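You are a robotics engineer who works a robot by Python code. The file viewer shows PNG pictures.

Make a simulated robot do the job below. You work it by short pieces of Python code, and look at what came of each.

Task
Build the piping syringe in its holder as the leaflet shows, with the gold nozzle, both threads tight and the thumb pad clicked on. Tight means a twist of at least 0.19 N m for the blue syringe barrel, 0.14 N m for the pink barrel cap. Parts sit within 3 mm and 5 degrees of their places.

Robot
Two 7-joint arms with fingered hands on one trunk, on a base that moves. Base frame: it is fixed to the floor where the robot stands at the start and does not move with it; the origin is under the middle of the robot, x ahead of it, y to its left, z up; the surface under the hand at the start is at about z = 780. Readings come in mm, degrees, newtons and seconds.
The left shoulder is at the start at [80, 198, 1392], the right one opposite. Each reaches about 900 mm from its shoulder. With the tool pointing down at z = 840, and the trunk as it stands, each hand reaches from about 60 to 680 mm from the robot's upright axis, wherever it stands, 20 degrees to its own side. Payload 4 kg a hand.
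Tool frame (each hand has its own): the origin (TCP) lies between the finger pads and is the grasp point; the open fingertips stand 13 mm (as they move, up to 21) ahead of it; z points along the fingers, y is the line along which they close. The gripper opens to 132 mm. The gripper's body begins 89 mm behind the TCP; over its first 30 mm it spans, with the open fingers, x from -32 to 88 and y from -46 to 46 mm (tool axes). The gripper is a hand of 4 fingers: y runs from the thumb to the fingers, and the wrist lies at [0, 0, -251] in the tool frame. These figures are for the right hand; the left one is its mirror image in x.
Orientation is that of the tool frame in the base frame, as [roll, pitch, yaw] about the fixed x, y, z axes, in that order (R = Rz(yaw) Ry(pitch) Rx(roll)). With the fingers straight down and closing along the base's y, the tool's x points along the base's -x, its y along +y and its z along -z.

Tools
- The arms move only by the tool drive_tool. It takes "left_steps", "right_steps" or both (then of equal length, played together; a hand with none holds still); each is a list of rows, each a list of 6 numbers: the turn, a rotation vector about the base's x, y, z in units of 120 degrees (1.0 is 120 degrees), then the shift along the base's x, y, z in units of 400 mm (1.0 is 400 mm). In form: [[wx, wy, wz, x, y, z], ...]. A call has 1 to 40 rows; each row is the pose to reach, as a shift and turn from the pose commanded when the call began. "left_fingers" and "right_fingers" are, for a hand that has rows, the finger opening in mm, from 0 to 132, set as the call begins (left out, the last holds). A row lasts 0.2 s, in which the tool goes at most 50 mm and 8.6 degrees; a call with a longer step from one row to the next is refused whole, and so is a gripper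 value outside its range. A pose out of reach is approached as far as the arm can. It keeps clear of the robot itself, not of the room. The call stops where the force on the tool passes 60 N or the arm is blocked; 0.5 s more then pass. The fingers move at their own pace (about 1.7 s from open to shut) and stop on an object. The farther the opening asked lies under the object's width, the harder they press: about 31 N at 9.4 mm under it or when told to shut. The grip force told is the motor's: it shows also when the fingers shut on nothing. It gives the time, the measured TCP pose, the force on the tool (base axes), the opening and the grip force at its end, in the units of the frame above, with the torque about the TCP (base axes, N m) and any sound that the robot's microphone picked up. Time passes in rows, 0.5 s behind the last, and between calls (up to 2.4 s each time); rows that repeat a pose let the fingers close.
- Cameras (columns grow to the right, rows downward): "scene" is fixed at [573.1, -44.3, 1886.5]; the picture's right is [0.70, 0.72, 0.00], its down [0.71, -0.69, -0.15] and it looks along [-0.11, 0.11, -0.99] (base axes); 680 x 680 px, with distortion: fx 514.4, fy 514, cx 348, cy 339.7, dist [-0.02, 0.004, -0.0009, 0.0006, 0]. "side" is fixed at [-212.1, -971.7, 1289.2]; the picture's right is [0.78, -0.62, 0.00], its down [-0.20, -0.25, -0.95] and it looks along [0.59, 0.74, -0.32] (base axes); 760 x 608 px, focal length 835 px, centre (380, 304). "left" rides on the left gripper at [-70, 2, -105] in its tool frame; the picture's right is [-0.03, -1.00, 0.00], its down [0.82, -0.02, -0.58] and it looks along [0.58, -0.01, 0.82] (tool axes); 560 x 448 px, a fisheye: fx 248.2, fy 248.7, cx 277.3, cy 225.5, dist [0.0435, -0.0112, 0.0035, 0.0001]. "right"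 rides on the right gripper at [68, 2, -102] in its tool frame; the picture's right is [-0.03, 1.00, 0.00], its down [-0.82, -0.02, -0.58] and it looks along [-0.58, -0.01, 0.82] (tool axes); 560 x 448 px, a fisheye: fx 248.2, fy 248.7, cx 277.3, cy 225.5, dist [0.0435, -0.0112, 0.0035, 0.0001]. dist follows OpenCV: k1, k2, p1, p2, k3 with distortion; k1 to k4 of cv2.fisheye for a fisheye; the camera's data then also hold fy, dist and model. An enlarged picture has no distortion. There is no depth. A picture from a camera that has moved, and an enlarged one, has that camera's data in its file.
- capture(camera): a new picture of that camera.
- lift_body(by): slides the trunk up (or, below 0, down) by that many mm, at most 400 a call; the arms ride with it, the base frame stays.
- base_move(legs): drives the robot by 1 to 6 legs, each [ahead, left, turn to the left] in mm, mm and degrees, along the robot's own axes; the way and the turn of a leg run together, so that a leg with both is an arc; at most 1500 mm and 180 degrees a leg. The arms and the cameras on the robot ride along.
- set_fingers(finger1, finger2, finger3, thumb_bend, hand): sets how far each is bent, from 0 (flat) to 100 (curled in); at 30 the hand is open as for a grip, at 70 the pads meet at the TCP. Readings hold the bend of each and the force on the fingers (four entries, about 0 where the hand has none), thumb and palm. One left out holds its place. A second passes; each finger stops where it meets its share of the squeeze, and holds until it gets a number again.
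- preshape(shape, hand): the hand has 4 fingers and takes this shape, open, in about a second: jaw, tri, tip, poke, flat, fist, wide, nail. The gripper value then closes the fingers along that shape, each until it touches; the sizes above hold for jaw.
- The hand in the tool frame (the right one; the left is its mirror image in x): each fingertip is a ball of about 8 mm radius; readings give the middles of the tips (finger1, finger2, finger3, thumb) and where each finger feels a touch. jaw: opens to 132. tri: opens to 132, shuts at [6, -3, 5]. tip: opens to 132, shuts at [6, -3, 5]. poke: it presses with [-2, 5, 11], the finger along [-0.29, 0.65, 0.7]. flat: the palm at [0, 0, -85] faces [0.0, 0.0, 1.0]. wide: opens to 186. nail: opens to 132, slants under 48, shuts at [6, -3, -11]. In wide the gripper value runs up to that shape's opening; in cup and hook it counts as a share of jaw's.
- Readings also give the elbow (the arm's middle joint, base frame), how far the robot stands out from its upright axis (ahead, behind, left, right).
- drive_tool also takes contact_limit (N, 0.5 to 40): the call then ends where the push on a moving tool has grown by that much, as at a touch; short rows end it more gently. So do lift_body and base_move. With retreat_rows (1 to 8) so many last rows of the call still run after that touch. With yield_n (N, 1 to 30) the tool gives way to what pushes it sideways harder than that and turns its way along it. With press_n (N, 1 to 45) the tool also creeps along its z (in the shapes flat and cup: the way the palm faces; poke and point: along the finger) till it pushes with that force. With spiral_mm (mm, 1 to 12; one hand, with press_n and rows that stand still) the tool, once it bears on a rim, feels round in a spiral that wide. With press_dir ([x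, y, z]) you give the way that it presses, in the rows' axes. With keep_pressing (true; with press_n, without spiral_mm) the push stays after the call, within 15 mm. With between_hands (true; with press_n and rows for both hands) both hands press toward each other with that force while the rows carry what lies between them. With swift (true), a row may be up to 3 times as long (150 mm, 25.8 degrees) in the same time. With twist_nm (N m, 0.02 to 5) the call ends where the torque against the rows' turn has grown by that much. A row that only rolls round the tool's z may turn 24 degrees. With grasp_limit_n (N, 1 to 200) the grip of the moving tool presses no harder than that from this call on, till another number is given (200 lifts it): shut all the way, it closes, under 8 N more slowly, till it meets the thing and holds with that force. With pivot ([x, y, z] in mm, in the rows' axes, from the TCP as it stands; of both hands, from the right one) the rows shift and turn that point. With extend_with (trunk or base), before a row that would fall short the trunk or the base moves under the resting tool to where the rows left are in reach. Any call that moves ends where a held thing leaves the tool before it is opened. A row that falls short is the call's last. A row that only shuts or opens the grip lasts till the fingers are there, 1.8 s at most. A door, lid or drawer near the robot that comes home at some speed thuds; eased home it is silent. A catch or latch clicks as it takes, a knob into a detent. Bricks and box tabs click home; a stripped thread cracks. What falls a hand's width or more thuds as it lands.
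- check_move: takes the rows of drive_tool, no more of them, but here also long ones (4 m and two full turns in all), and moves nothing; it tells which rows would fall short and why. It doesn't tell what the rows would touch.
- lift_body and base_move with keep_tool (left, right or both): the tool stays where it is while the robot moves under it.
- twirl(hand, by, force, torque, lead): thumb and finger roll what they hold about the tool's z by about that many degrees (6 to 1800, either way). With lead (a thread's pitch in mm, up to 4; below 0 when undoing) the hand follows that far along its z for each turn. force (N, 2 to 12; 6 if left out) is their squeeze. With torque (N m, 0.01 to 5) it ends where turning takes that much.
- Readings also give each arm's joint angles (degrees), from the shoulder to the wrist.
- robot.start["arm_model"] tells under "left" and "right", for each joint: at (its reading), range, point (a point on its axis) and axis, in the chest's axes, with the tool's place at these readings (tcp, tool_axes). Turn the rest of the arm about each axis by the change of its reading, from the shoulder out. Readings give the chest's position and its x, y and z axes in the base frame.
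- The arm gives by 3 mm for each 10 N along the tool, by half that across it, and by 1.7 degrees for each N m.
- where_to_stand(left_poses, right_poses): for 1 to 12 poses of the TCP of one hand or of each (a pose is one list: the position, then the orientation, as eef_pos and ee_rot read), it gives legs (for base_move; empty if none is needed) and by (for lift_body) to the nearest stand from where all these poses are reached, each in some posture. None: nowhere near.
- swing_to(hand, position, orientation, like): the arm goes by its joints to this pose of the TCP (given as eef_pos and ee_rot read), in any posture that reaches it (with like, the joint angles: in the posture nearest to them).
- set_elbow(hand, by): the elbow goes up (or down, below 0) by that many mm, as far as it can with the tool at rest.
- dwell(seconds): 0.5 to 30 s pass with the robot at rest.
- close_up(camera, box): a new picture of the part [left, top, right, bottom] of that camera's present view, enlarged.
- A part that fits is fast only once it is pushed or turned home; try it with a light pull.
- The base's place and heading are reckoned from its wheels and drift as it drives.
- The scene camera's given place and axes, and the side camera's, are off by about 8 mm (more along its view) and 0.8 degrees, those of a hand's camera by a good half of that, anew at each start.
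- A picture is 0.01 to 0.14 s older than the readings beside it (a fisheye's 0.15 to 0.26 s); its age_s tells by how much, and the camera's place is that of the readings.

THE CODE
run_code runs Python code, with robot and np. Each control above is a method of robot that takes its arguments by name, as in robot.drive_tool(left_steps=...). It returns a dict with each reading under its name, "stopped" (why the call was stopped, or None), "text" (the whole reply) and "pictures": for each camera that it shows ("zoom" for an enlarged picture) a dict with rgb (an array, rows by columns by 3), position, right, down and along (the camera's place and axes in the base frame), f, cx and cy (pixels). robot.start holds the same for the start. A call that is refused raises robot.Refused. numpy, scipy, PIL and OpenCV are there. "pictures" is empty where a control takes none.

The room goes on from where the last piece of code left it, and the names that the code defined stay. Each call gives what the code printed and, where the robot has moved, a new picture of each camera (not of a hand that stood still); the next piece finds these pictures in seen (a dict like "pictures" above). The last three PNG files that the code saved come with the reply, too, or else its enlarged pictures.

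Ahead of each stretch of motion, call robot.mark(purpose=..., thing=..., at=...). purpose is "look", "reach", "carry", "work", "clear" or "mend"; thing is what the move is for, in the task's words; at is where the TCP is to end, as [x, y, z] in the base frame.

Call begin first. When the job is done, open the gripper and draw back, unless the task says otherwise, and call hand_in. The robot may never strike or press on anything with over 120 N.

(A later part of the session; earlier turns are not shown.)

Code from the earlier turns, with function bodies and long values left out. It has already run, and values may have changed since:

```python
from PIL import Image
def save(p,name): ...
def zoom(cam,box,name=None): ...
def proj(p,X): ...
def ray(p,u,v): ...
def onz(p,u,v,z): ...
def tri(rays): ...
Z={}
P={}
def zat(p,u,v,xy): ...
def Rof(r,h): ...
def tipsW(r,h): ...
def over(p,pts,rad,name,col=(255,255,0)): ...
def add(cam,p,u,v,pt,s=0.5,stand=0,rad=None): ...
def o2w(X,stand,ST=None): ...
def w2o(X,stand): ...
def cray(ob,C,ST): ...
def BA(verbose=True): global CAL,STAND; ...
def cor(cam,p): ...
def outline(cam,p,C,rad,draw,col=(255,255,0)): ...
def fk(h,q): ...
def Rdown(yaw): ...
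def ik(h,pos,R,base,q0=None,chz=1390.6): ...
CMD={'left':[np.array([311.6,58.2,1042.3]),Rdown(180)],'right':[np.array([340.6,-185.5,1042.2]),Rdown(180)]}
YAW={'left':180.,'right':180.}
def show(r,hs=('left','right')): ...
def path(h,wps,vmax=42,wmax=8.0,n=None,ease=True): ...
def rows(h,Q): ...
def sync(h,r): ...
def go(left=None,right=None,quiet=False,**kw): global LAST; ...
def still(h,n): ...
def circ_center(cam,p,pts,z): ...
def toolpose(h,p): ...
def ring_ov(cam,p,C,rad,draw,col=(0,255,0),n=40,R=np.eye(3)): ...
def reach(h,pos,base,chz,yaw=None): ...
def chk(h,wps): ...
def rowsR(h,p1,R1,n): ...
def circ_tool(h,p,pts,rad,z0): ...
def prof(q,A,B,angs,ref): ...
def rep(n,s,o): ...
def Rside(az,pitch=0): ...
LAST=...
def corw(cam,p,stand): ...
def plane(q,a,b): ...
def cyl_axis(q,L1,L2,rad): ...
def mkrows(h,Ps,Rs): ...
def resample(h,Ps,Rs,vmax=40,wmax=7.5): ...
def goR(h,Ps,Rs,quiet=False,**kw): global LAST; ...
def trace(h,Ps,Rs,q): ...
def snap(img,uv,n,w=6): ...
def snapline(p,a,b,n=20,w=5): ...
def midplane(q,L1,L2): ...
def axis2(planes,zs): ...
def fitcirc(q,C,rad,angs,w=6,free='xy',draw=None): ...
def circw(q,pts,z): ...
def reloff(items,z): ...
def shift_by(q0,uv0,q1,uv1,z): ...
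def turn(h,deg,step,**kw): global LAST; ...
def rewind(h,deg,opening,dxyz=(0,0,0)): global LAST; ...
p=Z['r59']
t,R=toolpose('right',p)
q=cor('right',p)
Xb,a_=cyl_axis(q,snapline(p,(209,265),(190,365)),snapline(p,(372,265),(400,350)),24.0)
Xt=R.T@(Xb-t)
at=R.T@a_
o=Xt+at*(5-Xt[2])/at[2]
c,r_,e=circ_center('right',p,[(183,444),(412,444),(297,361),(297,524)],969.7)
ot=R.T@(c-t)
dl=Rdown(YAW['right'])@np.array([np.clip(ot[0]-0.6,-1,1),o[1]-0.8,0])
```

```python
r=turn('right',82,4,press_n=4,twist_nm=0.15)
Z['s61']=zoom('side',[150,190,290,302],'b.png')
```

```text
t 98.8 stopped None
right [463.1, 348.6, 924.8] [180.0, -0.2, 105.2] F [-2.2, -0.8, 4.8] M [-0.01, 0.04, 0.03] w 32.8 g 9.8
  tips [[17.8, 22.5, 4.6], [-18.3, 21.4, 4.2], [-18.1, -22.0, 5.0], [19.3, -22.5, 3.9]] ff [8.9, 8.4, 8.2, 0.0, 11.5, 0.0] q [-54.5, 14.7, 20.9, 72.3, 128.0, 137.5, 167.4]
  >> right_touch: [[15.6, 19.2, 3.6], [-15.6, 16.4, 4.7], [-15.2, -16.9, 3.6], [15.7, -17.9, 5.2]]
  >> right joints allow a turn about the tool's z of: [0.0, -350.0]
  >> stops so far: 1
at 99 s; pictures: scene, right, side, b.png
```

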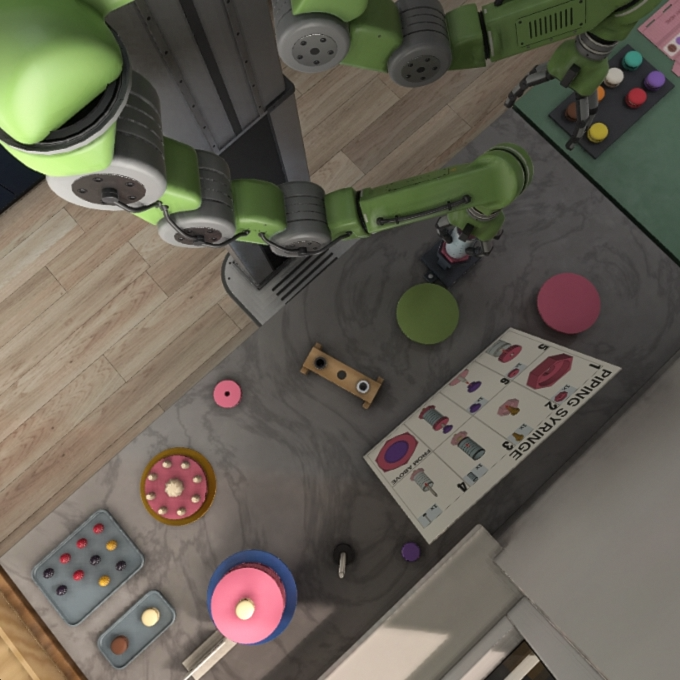

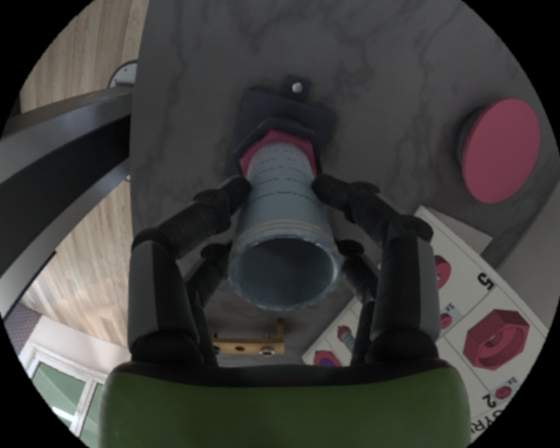

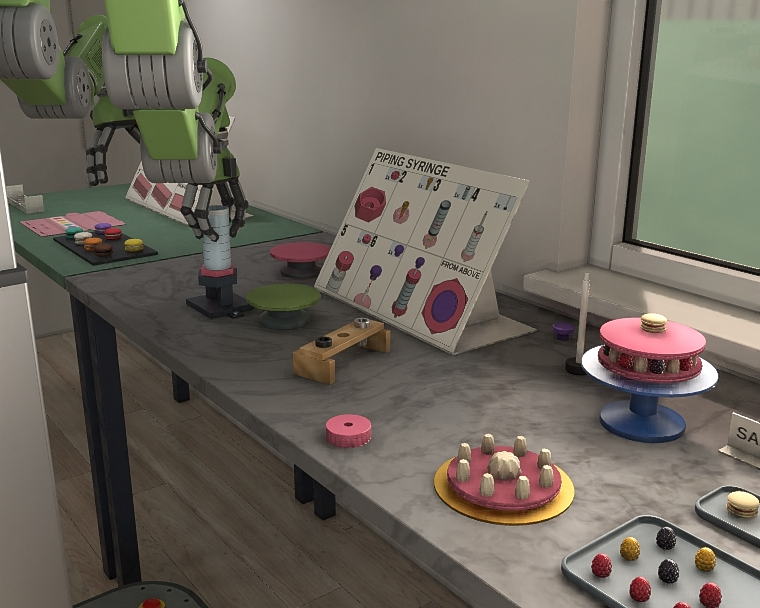

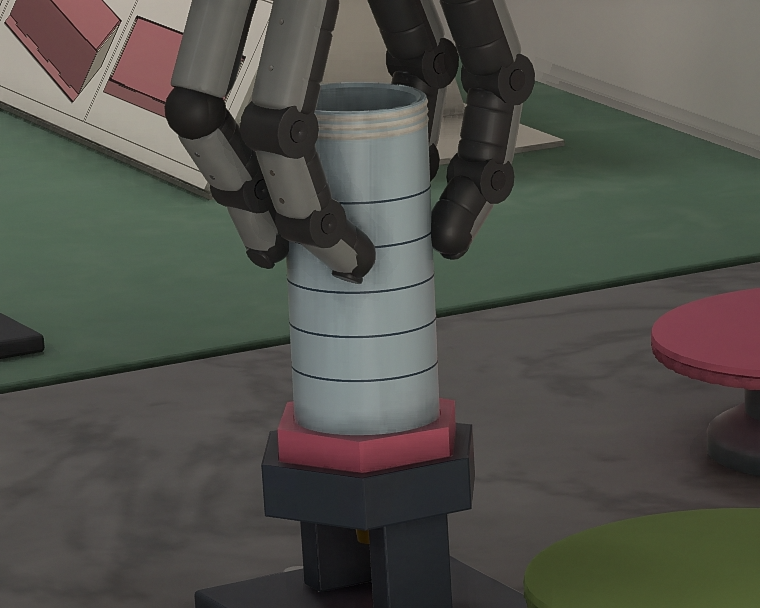

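```python
r=rewind('right',150,48,dxyz=(-0.8,0,0))
r=go(right=still('right',5),right_fingers=27.5,grasp_limit_n=13)
r=turn('right',117,3,press_n=4,twist_nm=0.22)
Z['s62']=zoom('side',[150,190,290,302],'b.png')
```

```text
t 102.7 stopped None
right [461.9, 346.9, 923.3] [179.8, -0.2, -104.8] F [0.0, -0.6, 0.6] M [0.03, -0.04, 0.04] w 48.7 g 0.0
  tips [[18.0, 31.6, 5.8], [-17.2, 31.9, 5.1], [-17.9, -31.7, 4.9], [19.2, -31.8, 4.0]] ff [0.0, 0.0, 0.1, 0.1, 0.1, 0.1] q [-54.6, 7.3, 38.2, 58.4, 132.3, 131.2, 21.7]
  >> right joints allow a turn about the tool's z of: [150.0, -200.0]
  >> stops so far: 1
t 104.7 stopped None
right [461.9, 347.0, 923.2] [179.8, -0.3, -105.1] F [-0.5, 0.6, -0.2] M [-0.02, -0.01, 0.01] w 32.2 g 8.8
  tips [[17.9, 20.4, 4.4], [-17.3, 23.5, 4.8], [-18.1, -25.2, 4.9], [18.0, -21.0, 3.3]] ff [6.8, 7.0, 8.3, 0.0, 4.6, 0.0] q [-54.6, 7.3, 38.1, 58.5, 132.2, 131.3, 22.0]
  >> left_mean force: [0.08, -0.12, -0.02]
  >> right_mean force: [0.03, 0.38, 0.0]
  >> right_touch: [[15.9, 15.5, 4.3], [-16.5, 18.7, 4.5], [-15.1, -20.5, 5.1], [14.8, -17.0, 4.1]]
  >> right joints allow a turn about the tool's z of: [150.0, -200.0]
  >> stops so far: 1
t 107.5 stopped stopped in row 8 (right hand): the torque grew by the amount asked; the commanded pose is now the measured one
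right [462.0, 348.9, 921.7] [179.7, -0.1, -124.7] F [-0.8, 0.3, 1.4] M [-0.04, 0.0, 0.07] w 31.6 g 12.9
  tips [[17.9, 20.4, 4.4], [-17.3, 23.5, 4.8], [-18.3, -23.6, 4.6], [17.7, -19.9, 4.3]] ff [10.8, 11.5, 13.1, 0.0, 9.7, 0.0] q [-54.6, 8.2, 35.2, 61.2, 132.1, 131.9, 41.3]
  >> right_touch: [[15.2, 15.9, 3.9], [-16.1, 20.5, 4.9], [-15.0, -20.3, 4.6], [14.9, -16.0, 4.4]]
  >> right joints allow a turn about the tool's z of: [130.0, -220.0]
  >> stops so far: 1
  >> stopped in row 8 (right hand): the torque grew by the amount asked; the commanded pose is now the measured one
at 108 s; pictures: scene, right, side, b.png
```

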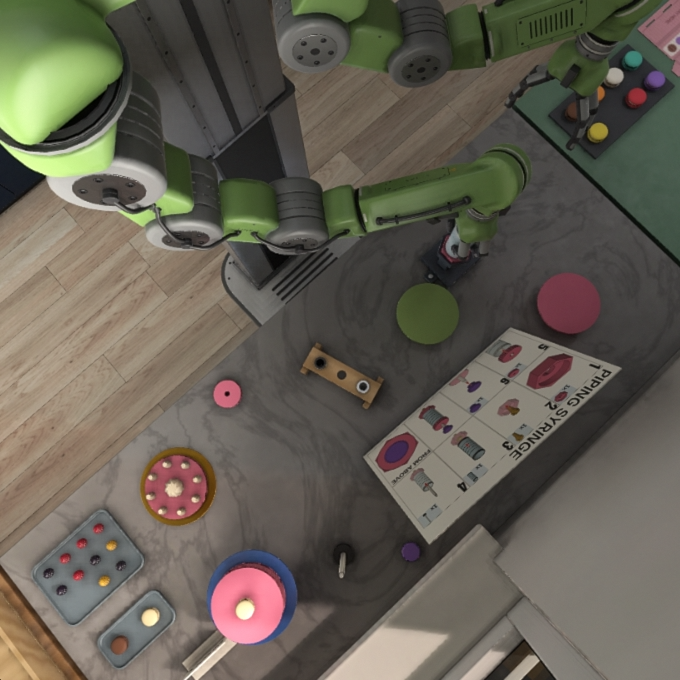

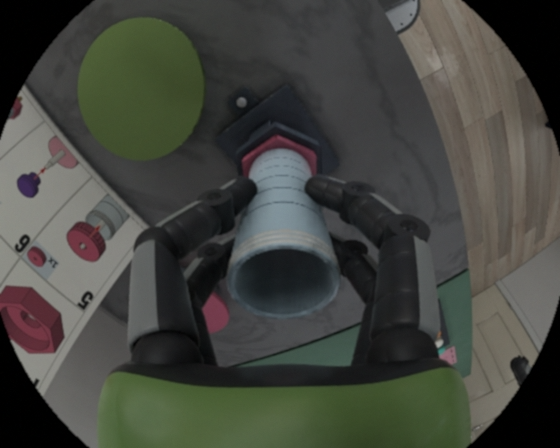

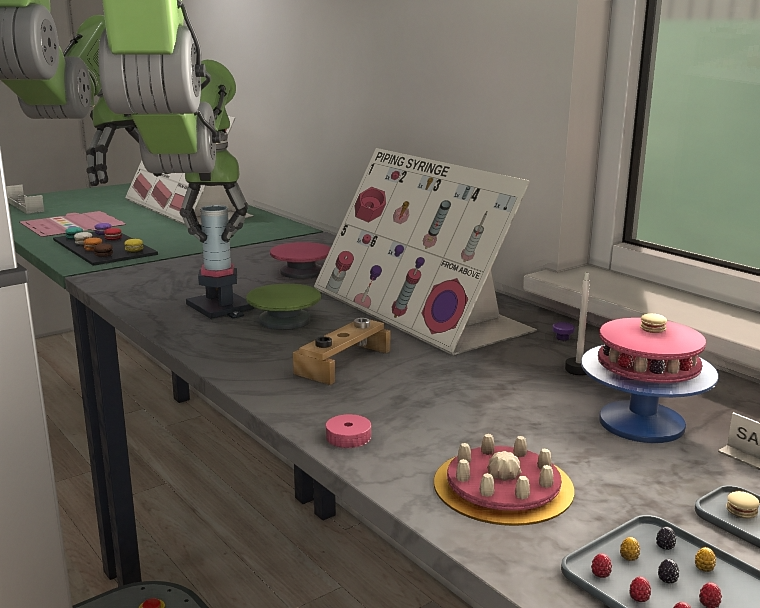

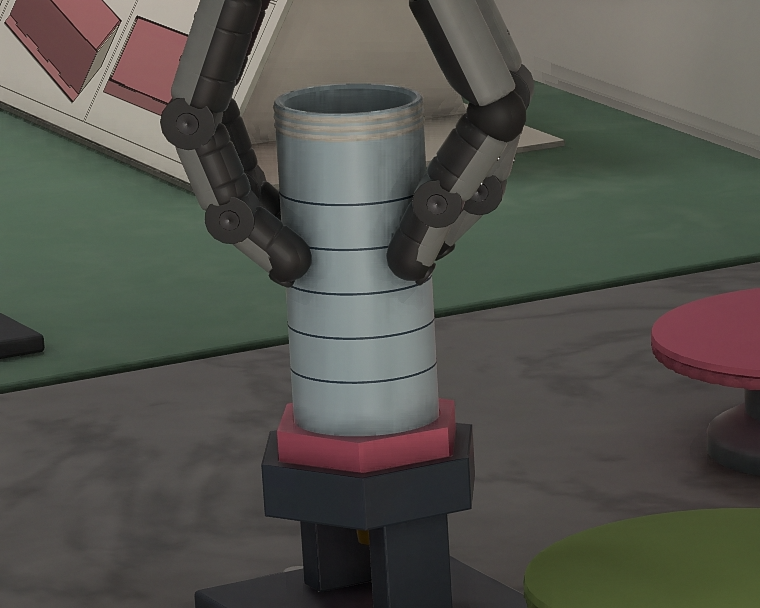

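```python
print(YAW['right'])
steps=[[0.,0.,-a/120,0.,0.,0.] for a in(0.8,1.6,2.4,3.0,3.0)]
r=robot.drive_tool(right_steps=steps,twist_nm=0.24);LAST=r;show(r,['right'])
```

```text
235.3
t 109.4 stopped None
right [462.8, 348.8, 921.7] [179.7, -0.1, -127.6] F [-1.6, -1.6, 3.1] M [-0.04, -0.01, 0.23] w 31.6 g 13.1
  tips [[17.9, 20.4, 4.4], [-17.9, 24.4, 5.3], [-18.3, -23.6, 4.6], [17.7, -19.9, 4.3]] ff [12.2, 10.9, 15.0, 0.0, 9.6, 0.1] q [-54.6, 8.7, 34.6, 61.2, 131.9, 132.0, 44.1]
  >> right_touch: [[15.7, 16.0, 4.3], [-15.9, 19.8, 5.3], [-15.4, -20.3, 4.1], [14.7, -16.3, 4.2]]
  >> right joints allow a turn about the tool's z of: [130.0, -230.0]
  >> stops so far: 1
at 109 s; pictures: scene, side
```

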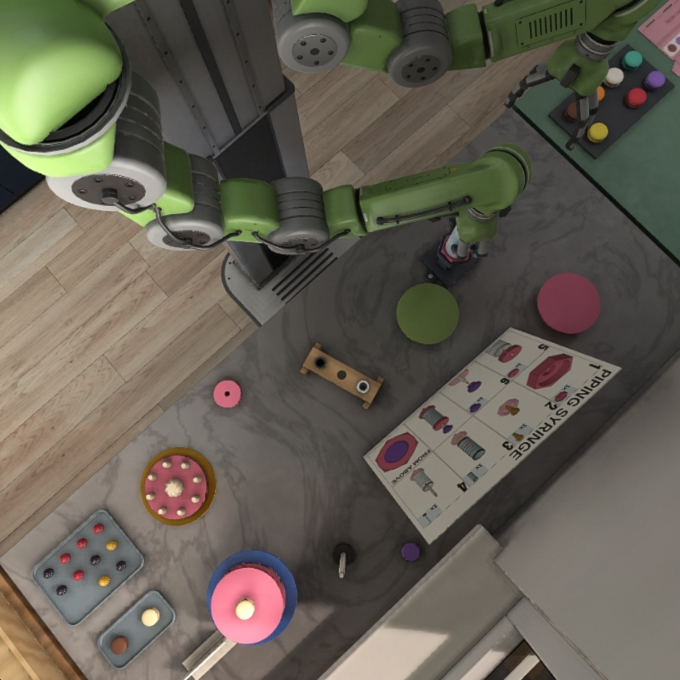

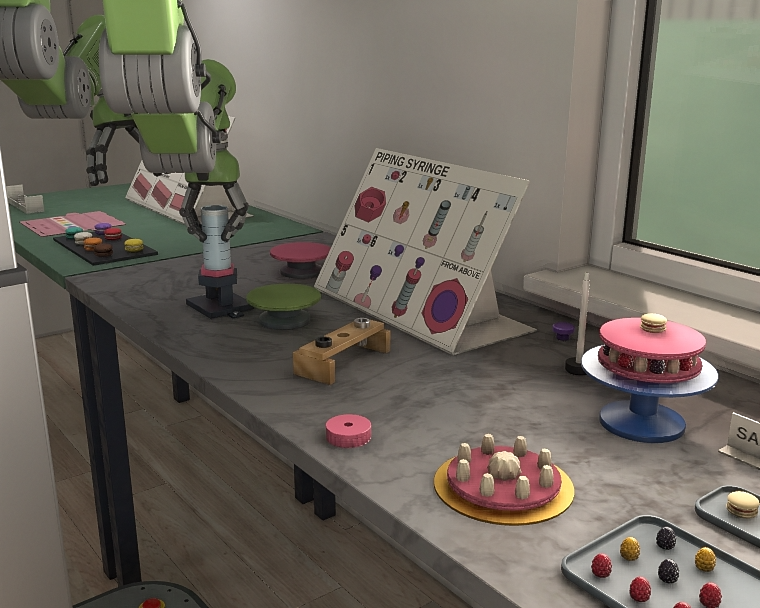

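```python
steps=[[0.,0.,-a/120,0.,0.,0.] for a in(0.7,1.4,1.4)]
r=robot.drive_tool(right_steps=steps,twist_nm=0.12);LAST=r;show(r,['right'])
YAW['right']=r['right_ee_rot'][2]%360;CMD['right']=[np.array(r['right_eef_pos']),Rof(r,'right')];print(YAW['right'])
Z['t63']=zoom('scene',[300,510,410,620],'a.png')
Z['s63']=zoom('side',[500,265,650,385],'b.png')
```

```text
t 110.3 stopped None
right [462.6, 348.4, 921.6] [179.8, 0.2, -129.0] F [-1.6, -2.7, 2.3] M [-0.06, 0.02, 0.3] w 31.6 g 13.3
  tips [[17.9, 20.4, 4.4], [-17.9, 24.4, 5.3], [-18.3, -23.6, 4.6], [17.7, -19.9, 4.3]] ff [12.8, 10.8, 15.4, 0.1, 9.7, 0.0] q [-54.6, 8.5, 34.5, 61.8, 131.9, 132.0, 45.5]
  >> right_touch: [[15.8, 15.9, 4.0], [-15.4, 19.6, 4.8], [-15.4, -19.8, 5.7], [14.6, -15.5, 3.3]]
  >> right joints allow a turn about the tool's z of: [130.0, -230.0]
  >> stops so far: 1
231.0
at 110 s; pictures: scene, side, a.png, b.png
```

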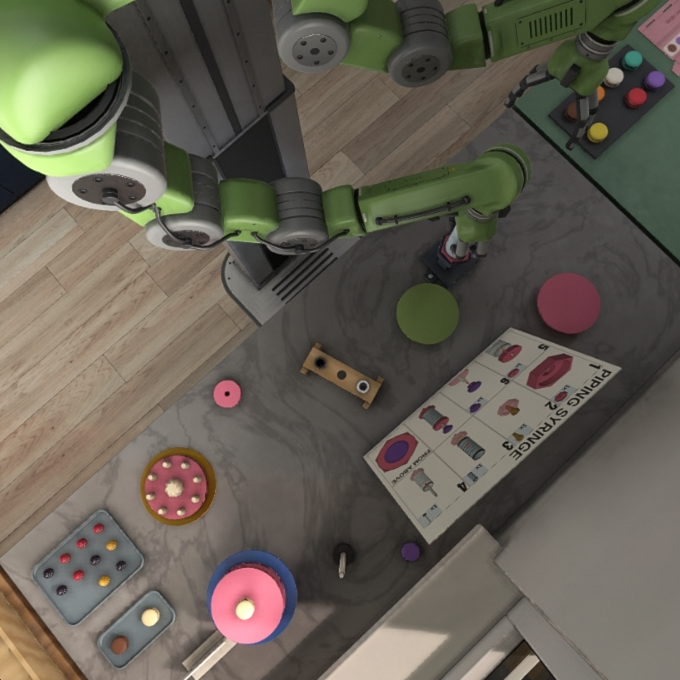

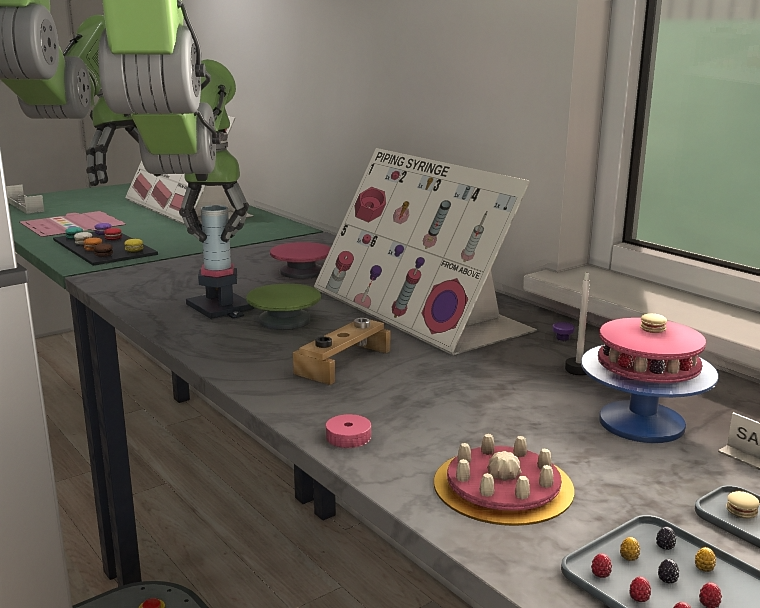

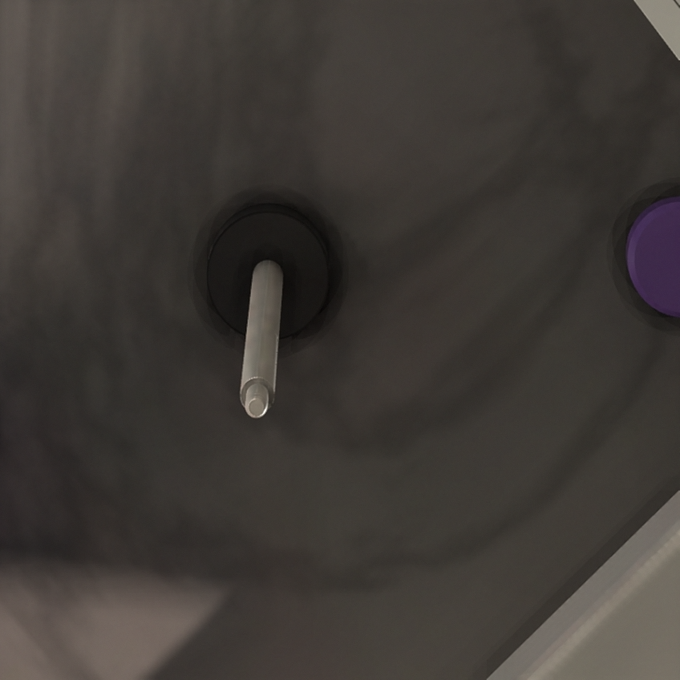

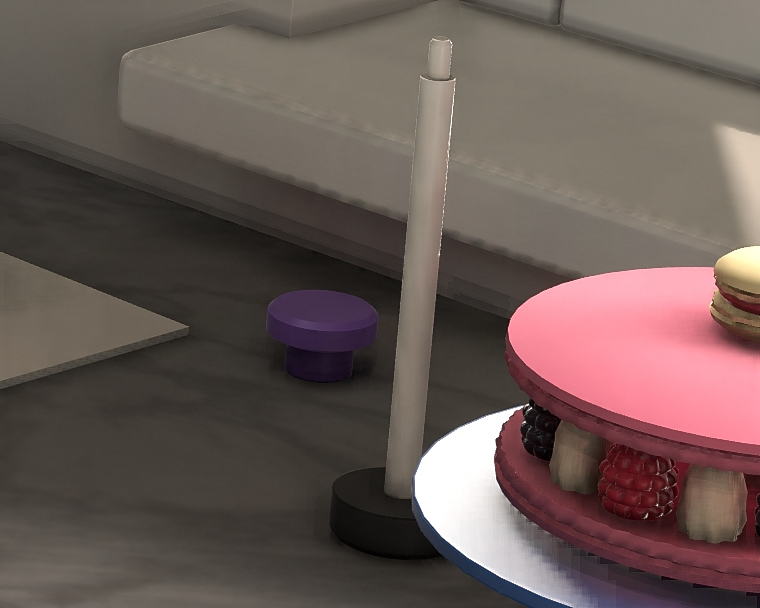

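```python
robot.mark(purpose='clear',thing='blue syringe barrel',at=[463,349,1000])
c=CMD['right'][0];y=YAW['right']
Q=np.array([np.r_[c+[0,0,dz],y] for dz in(0,0,6,22,45,68,80)])
r=go(right=Q,right_fingers=52,quiet=True);print(r['stopped'],r['right_eef_pos'],r['right_force'])
Z['s64']=zoom('side',[150,175,290,287]);Z['l64']=zoom('left',[225,225,355,355]);Z['r64']=zoom('right',[205,100,355,250],'a.png')
PLW=w2o((P['pltip']+P['plbase'])/2,1);print(PLW)
yp=332
tg=PLW-Rdown(yp)@np.array([18,0,0])
Q=path('right',[[480,300,1012,240],[560,20,1012,285],[670,-185,990,322],[tg[0],tg[1],954,yp]],vmax=44)
t=robot.check_move(right_steps=rows('right',np.r_[Q,[[tg[0],tg[1],914,yp]]]))['text'];print(len(Q),t[:200])
if 'fall short' not in t:
    robot.mark(purpose='reach',thing='plunger',at=[float(tg[0]),float(tg[1]),914])
    r=go(right=Q,right_fingers=30)
    Z['r65']=zoom('right',[205,90,355,240],'b.png')
    Z['s65']=zoom('side',[510,225,660,345],'c.png')
```

```text
None [463.3, 349.5, 1001.4] [0.1, -0.1, -0.1]
[ 753.85369242 -245.24990623  863.52656416]
17 every row is in reach
right fingertips at the last pose, as now bent (base frame): [[737.0, -275.0, 909.0], [706.0, -258.0, 909.0], [738.0, -198.0, 909.0], [771.0, -216.0, 909.0]]
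t 116.9 stopped None
right [736.6, -239.4, 954.7] [179.9, 0.0, -28.7] F [0.3, 0.0, -0.4] M [0.01, 0.03, 0.01] w 29.4 g 0.1
  tips [[18.3, 22.8, 5.4], [-18.1, 22.4, 5.0], [-17.5, -22.4, 5.3], [19.1, -23.5, 4.4]] ff [0.1, 0.0, 0.0, 0.0, 0.1, 0.0] q [20.5, 38.3, 35.2, 15.7, 145.4, 108.0, -116.1]
  >> right joints allow a turn about the tool's z of: [290.0, -60.0]
  >> stops so far: 1
at 117 s; pictures: scene, right, side, a.png, b.png, c.png
```

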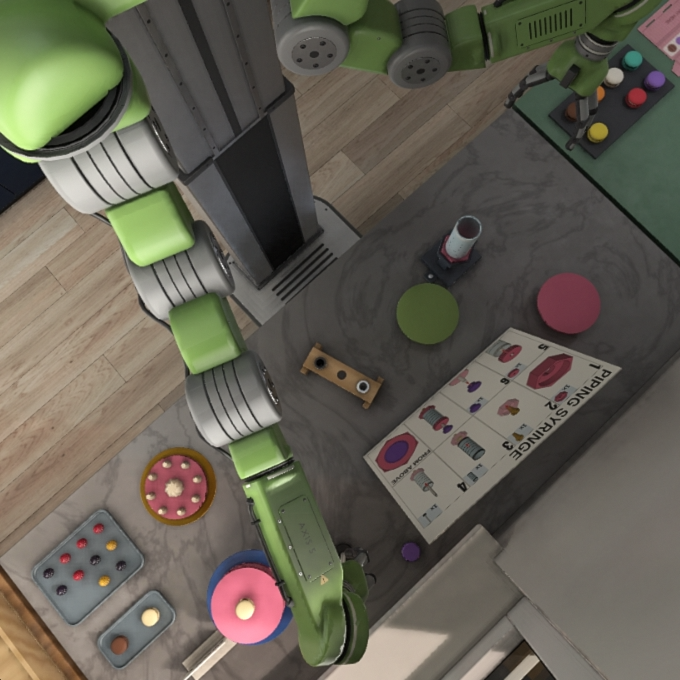

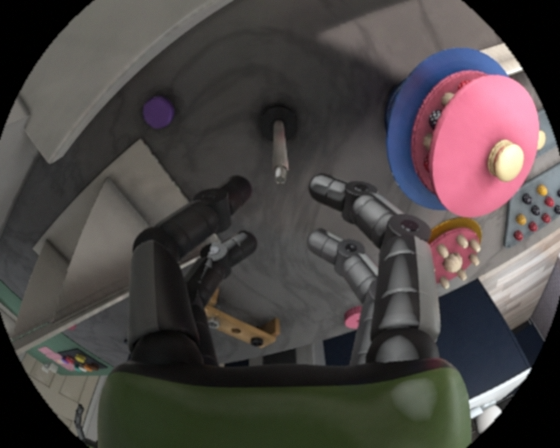

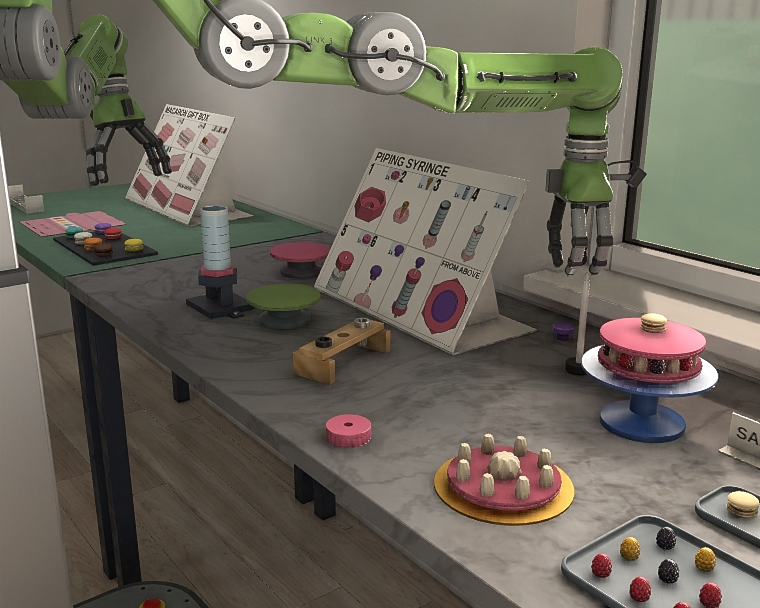

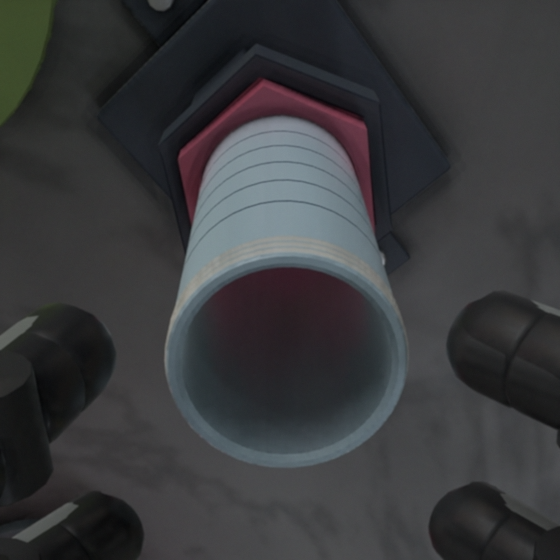

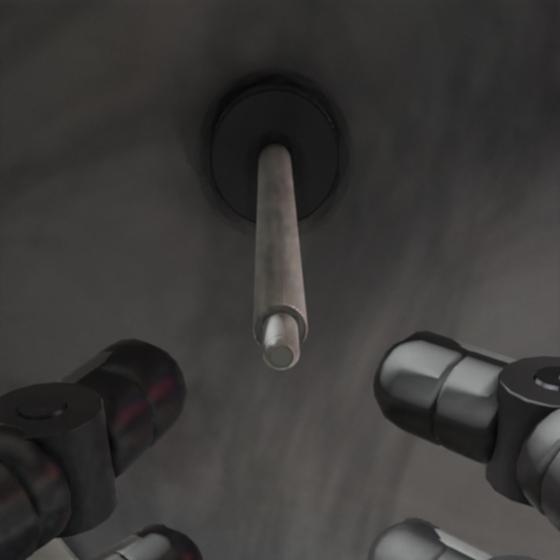

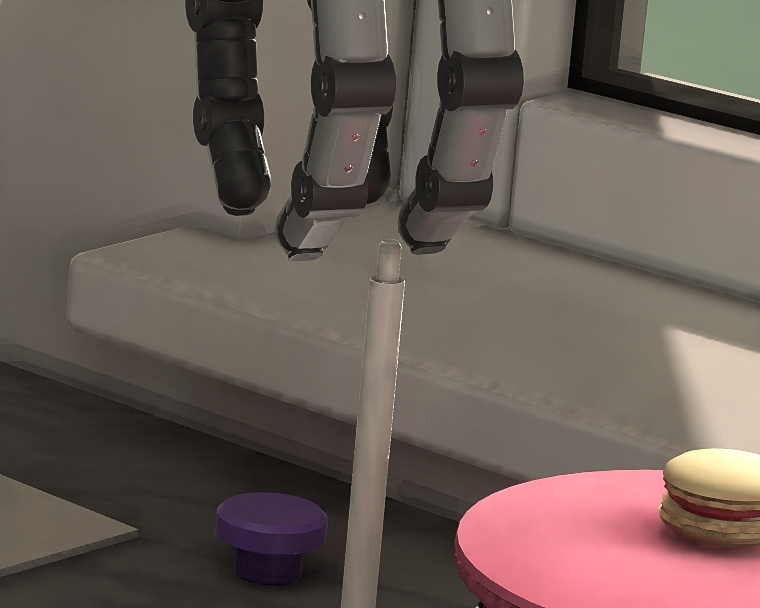

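```python
c=CMD['right'][0]
Q=np.array([np.r_[c+[0,0,-dz],yp] for dz in(6,17,29,37,40.5,40.5)])
r=go(right=Q,right_fingers=20)
Z['r66']=zoom('right',[220,110,340,230],'a.png')
Z['s66']=zoom('side',[530,245,650,341],'b.png')
```

```text
t 119.1 stopped None
right [738.2, -236.4, 912.7] [179.9, 0.0, -28.5] F [0.3, 0.4, -0.1] M [-0.03, -0.01, -0.01] w 20.2 g 0.0
  tips [[18.0, 18.0, 5.3], [-17.6, 18.1, 5.3], [-18.0, -17.8, 4.0], [19.4, -18.4, 4.9]] ff [0.1, 0.0, 0.1, 0.1, 0.0, 0.0] q [20.2, 42.2, 24.9, 16.2, 149.0, 100.2, -112.5]
  >> right joints allow a turn about the tool's z of: [290.0, -60.0]
  >> stops so far: 1
at 119 s; pictures: scene, right, side, a.png, b.png
```

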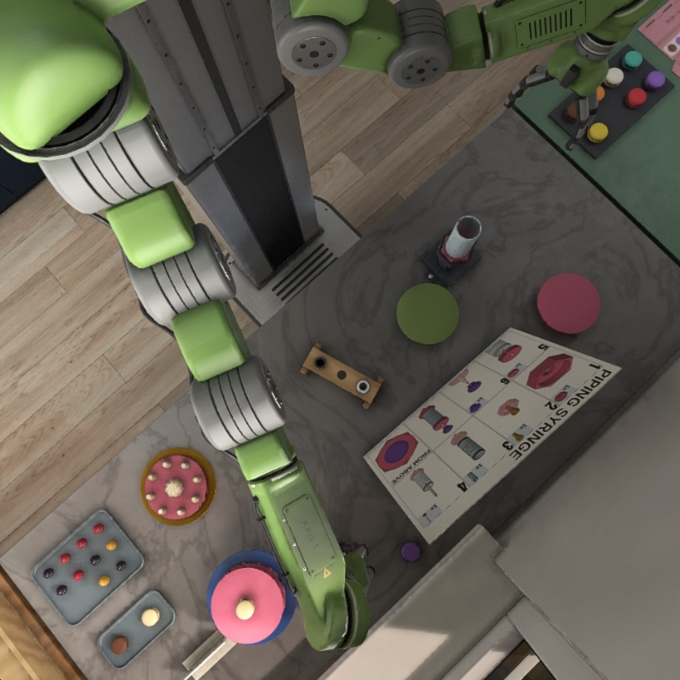

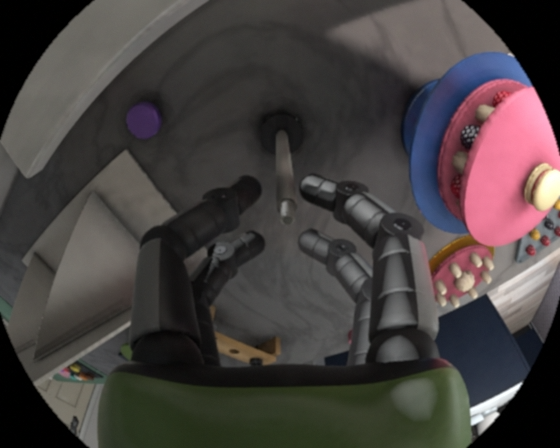

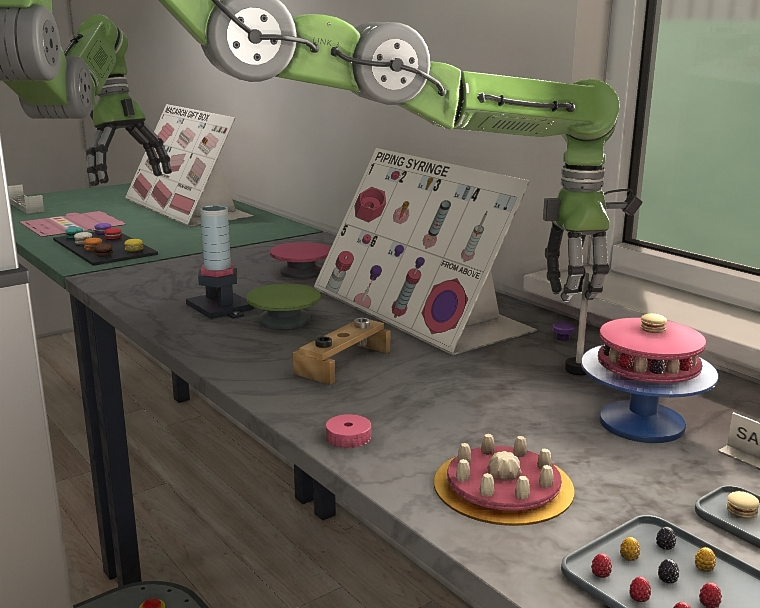

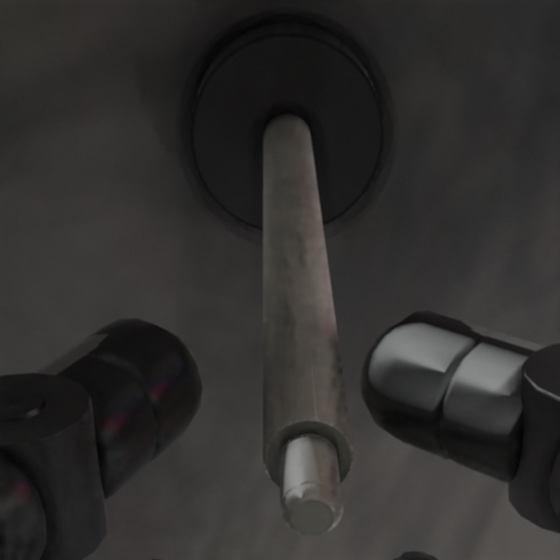

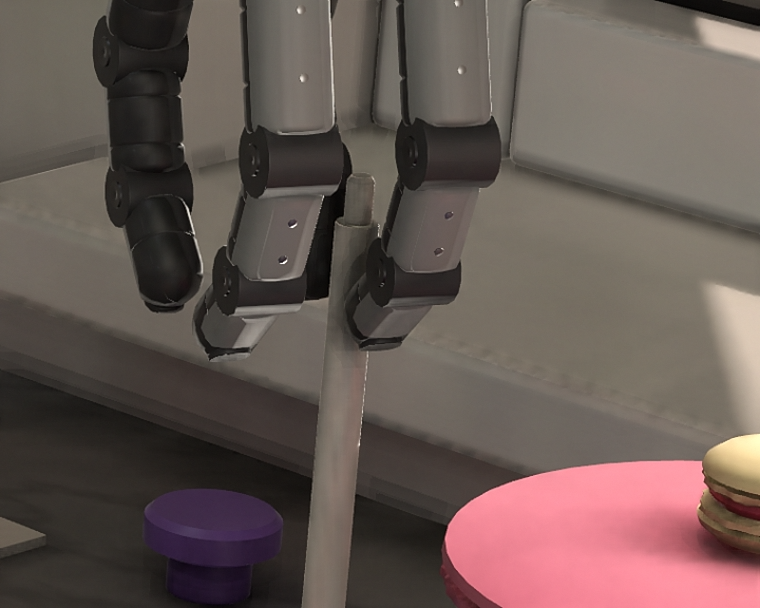

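```python
c=CMD['right'][0]+Rdown(yp)@np.array([-0.6,2.6,0])
r=go(right=[np.r_[c,yp]]*2,right_fingers=14)
Z['r67']=zoom('right',[220,110,340,230],'a.png')
Z['s67']=zoom('side',[530,245,650,341],'b.png')
```

```text
t 119.9 stopped None
right [735.3, -239.9, 913.1] [179.9, 0.0, -28.5] F [0.1, 0.4, 0.2] M [-0.01, 0.07, 0.0] w 12.5 g 0.0
  tips [[17.8, 12.9, 3.9], [-17.6, 11.3, 4.3], [-18.1, -11.4, 4.6], [18.8, -13.7, 5.0]] ff [0.1, 0.0, 0.1, 0.0, 0.1, 0.0] q [20.5, 41.7, 25.5, 16.4, 148.9, 100.4, -112.9]
  >> right joints allow a turn about the tool's z of: [290.0, -60.0]
  >> stops so far: 1
at 120 s; pictures: scene, right, side, a.png, b.png
```

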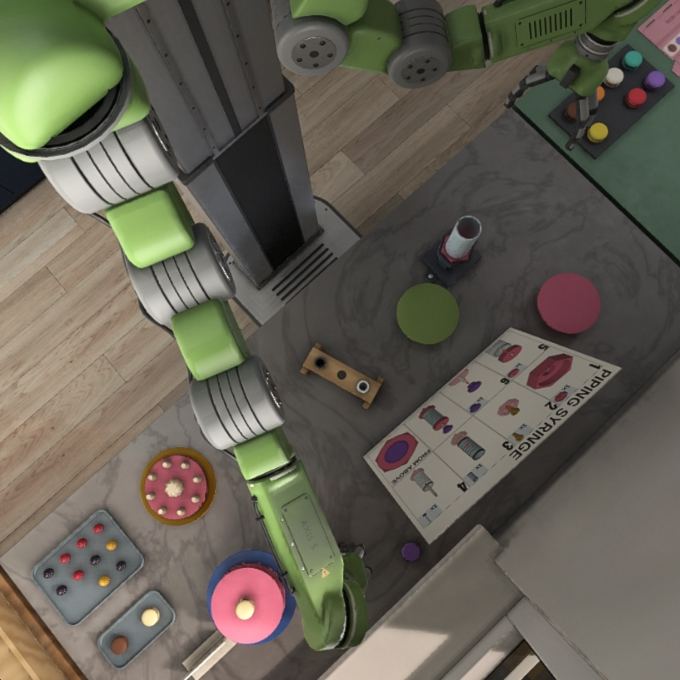

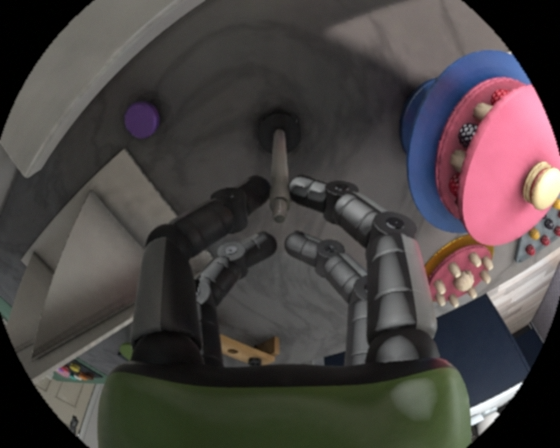

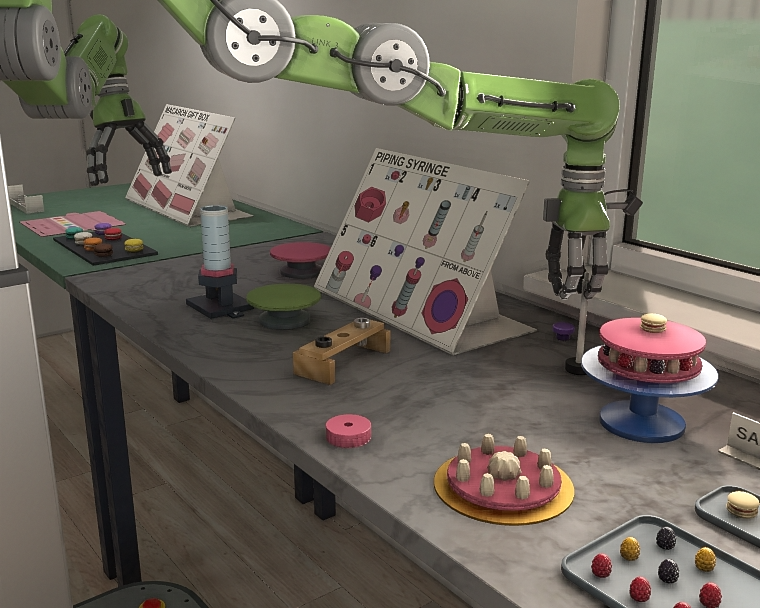

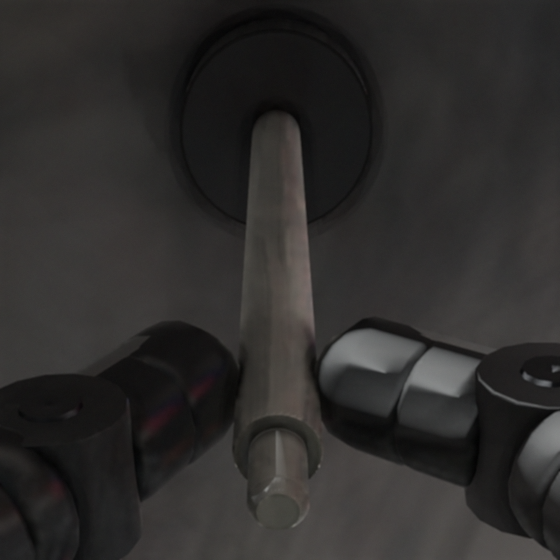

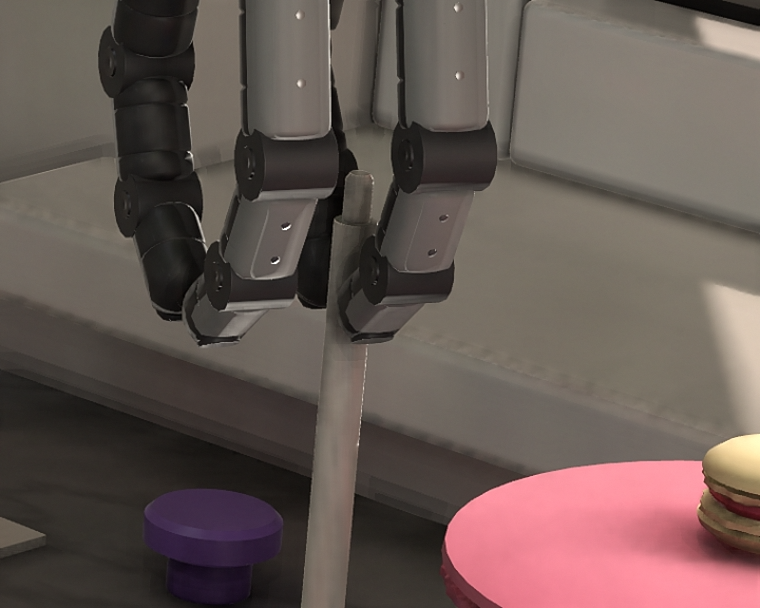

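```python
r=go(right=still('right',5),right_fingers=2,grasp_limit_n=8)
Z['r68']=zoom('right',[220,110,340,230],'a.png')
Z['s68']=zoom('side',[510,255,670,383],'b.png')
```

```text
t 121.3 stopped None
right [735.3, -239.9, 913.3] [179.9, 0.0, -28.5] F [0.1, -0.4, 0.6] M [-0.02, 0.02, 0.05] w 0.9 g 7.5
  tips [[18.8, 9.6, 5.9], [-18.1, 7.3, 4.1], [-18.3, -4.0, 5.0], [19.4, -9.6, 6.5]] ff [8.3, 0.0, 0.1, 0.1, 8.4, 0.1] q [20.4, 41.7, 25.5, 16.4, 148.9, 100.4, -112.9]
  >> left_mean force: [-0.04, -0.02, 0.16]
  >> right_mean force: [0.01, 0.15, 0.36]
  >> right_touch: [[19.1, 4.7, 5.7], -, -, [19.0, -5.1, 5.8]]
  >> right joints allow a turn about the tool's z of: [290.0, -60.0]
  >> stops so far: 1
at 121 s; pictures: scene, right, side, a.png, b.png
```

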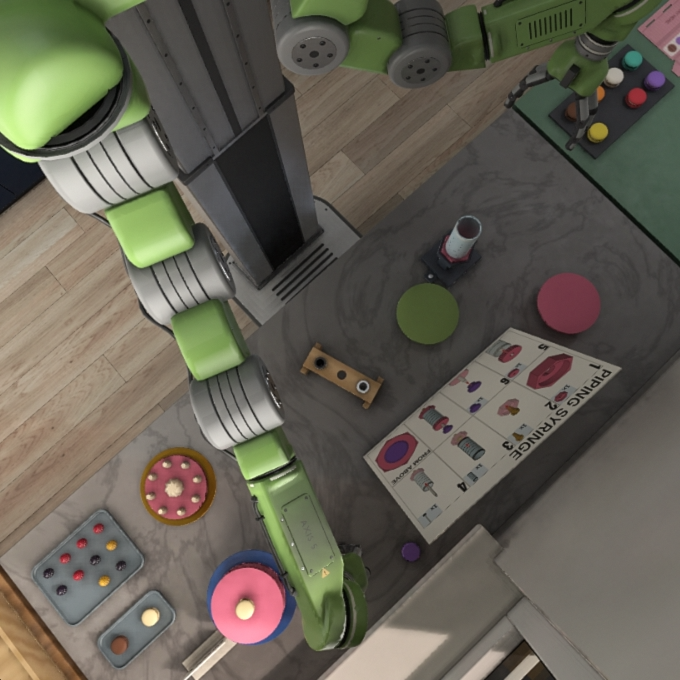

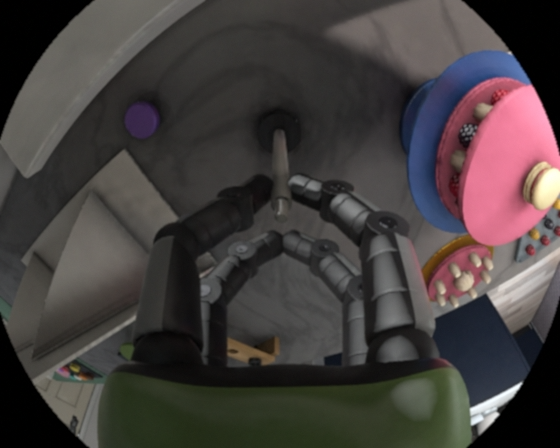

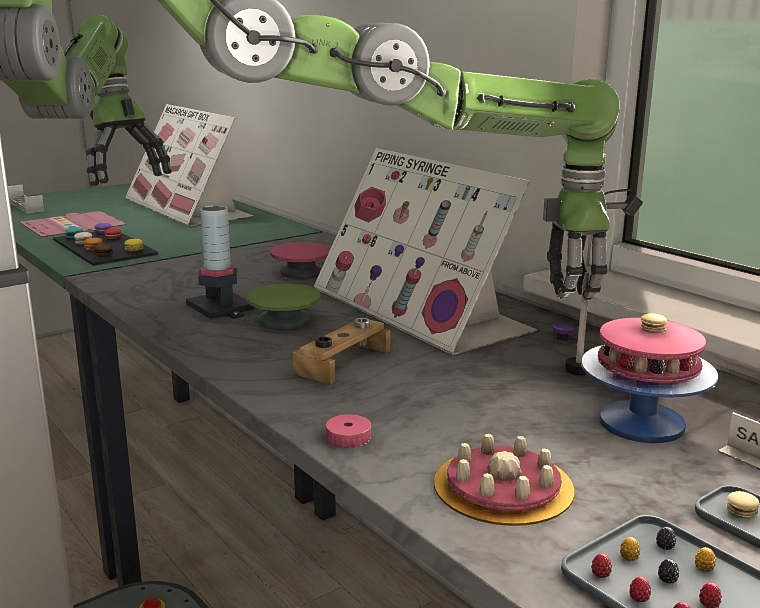

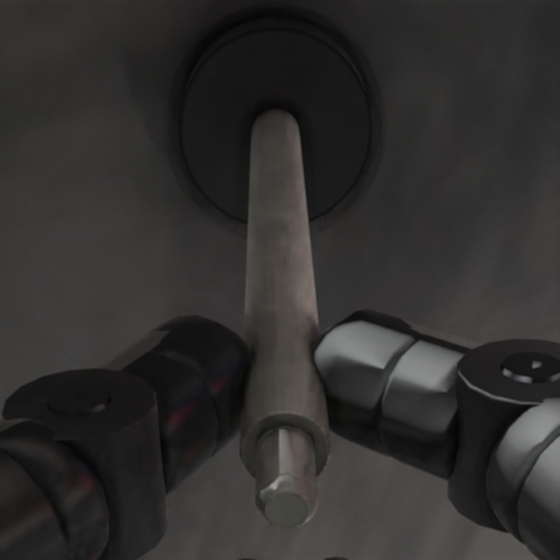

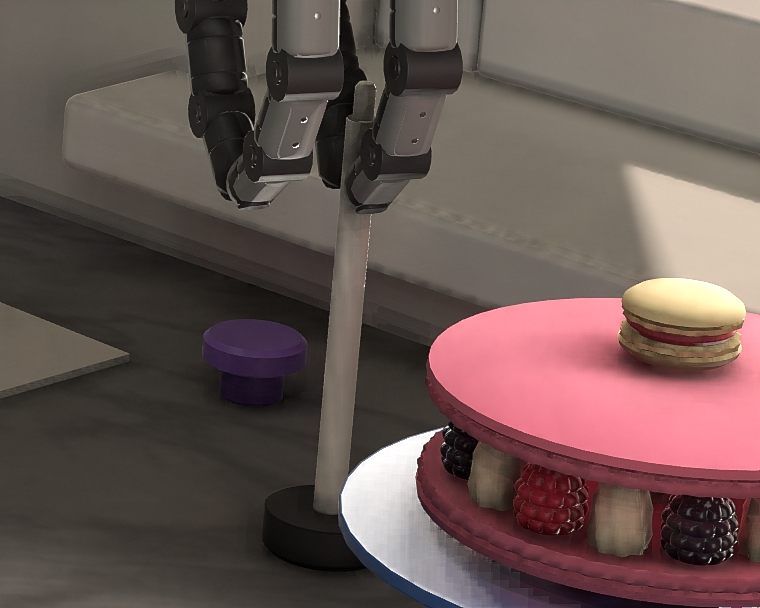

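```python
robot.mark(purpose='carry',thing='plunger',at=[448,358,990])
c=CMD['right'][0]
Q=np.array([np.r_[c+[0,0,dz],yp] for dz in(2,7,15,24,31,34)])
r=go(right=Q)
Z['r69']=zoom('right',[220,110,340,230])
Image.fromarray(np.concatenate([Z['r68']['rgb'],Z['r69']['rgb']],1)).save('a.png')
```

```text
t 123.0 stopped None
right [737.0, -238.9, 946.9] [179.9, 0.0, -28.5] F [0.2, -0.2, -0.3] M [0.0, -0.01, 0.01] w 1.0 g 8.0
  tips [[18.8, 9.6, 5.9], [-18.1, 7.3, 4.1], [-18.3, -4.0, 5.0], [19.4, -9.6, 6.5]] ff [8.5, 0.0, 0.1, 0.0, 8.6, 0.1] q [20.3, 38.8, 33.3, 16.3, 145.8, 107.1, -115.9]
  >> right_touch: [[19.7, 4.5, 6.6], -, -, [18.9, -5.1, 6.4]]
  >> right joints allow a turn about the tool's z of: [290.0, -60.0]
  >> stops so far: 1
at 123 s; pictures: scene, right, side, a.png
```

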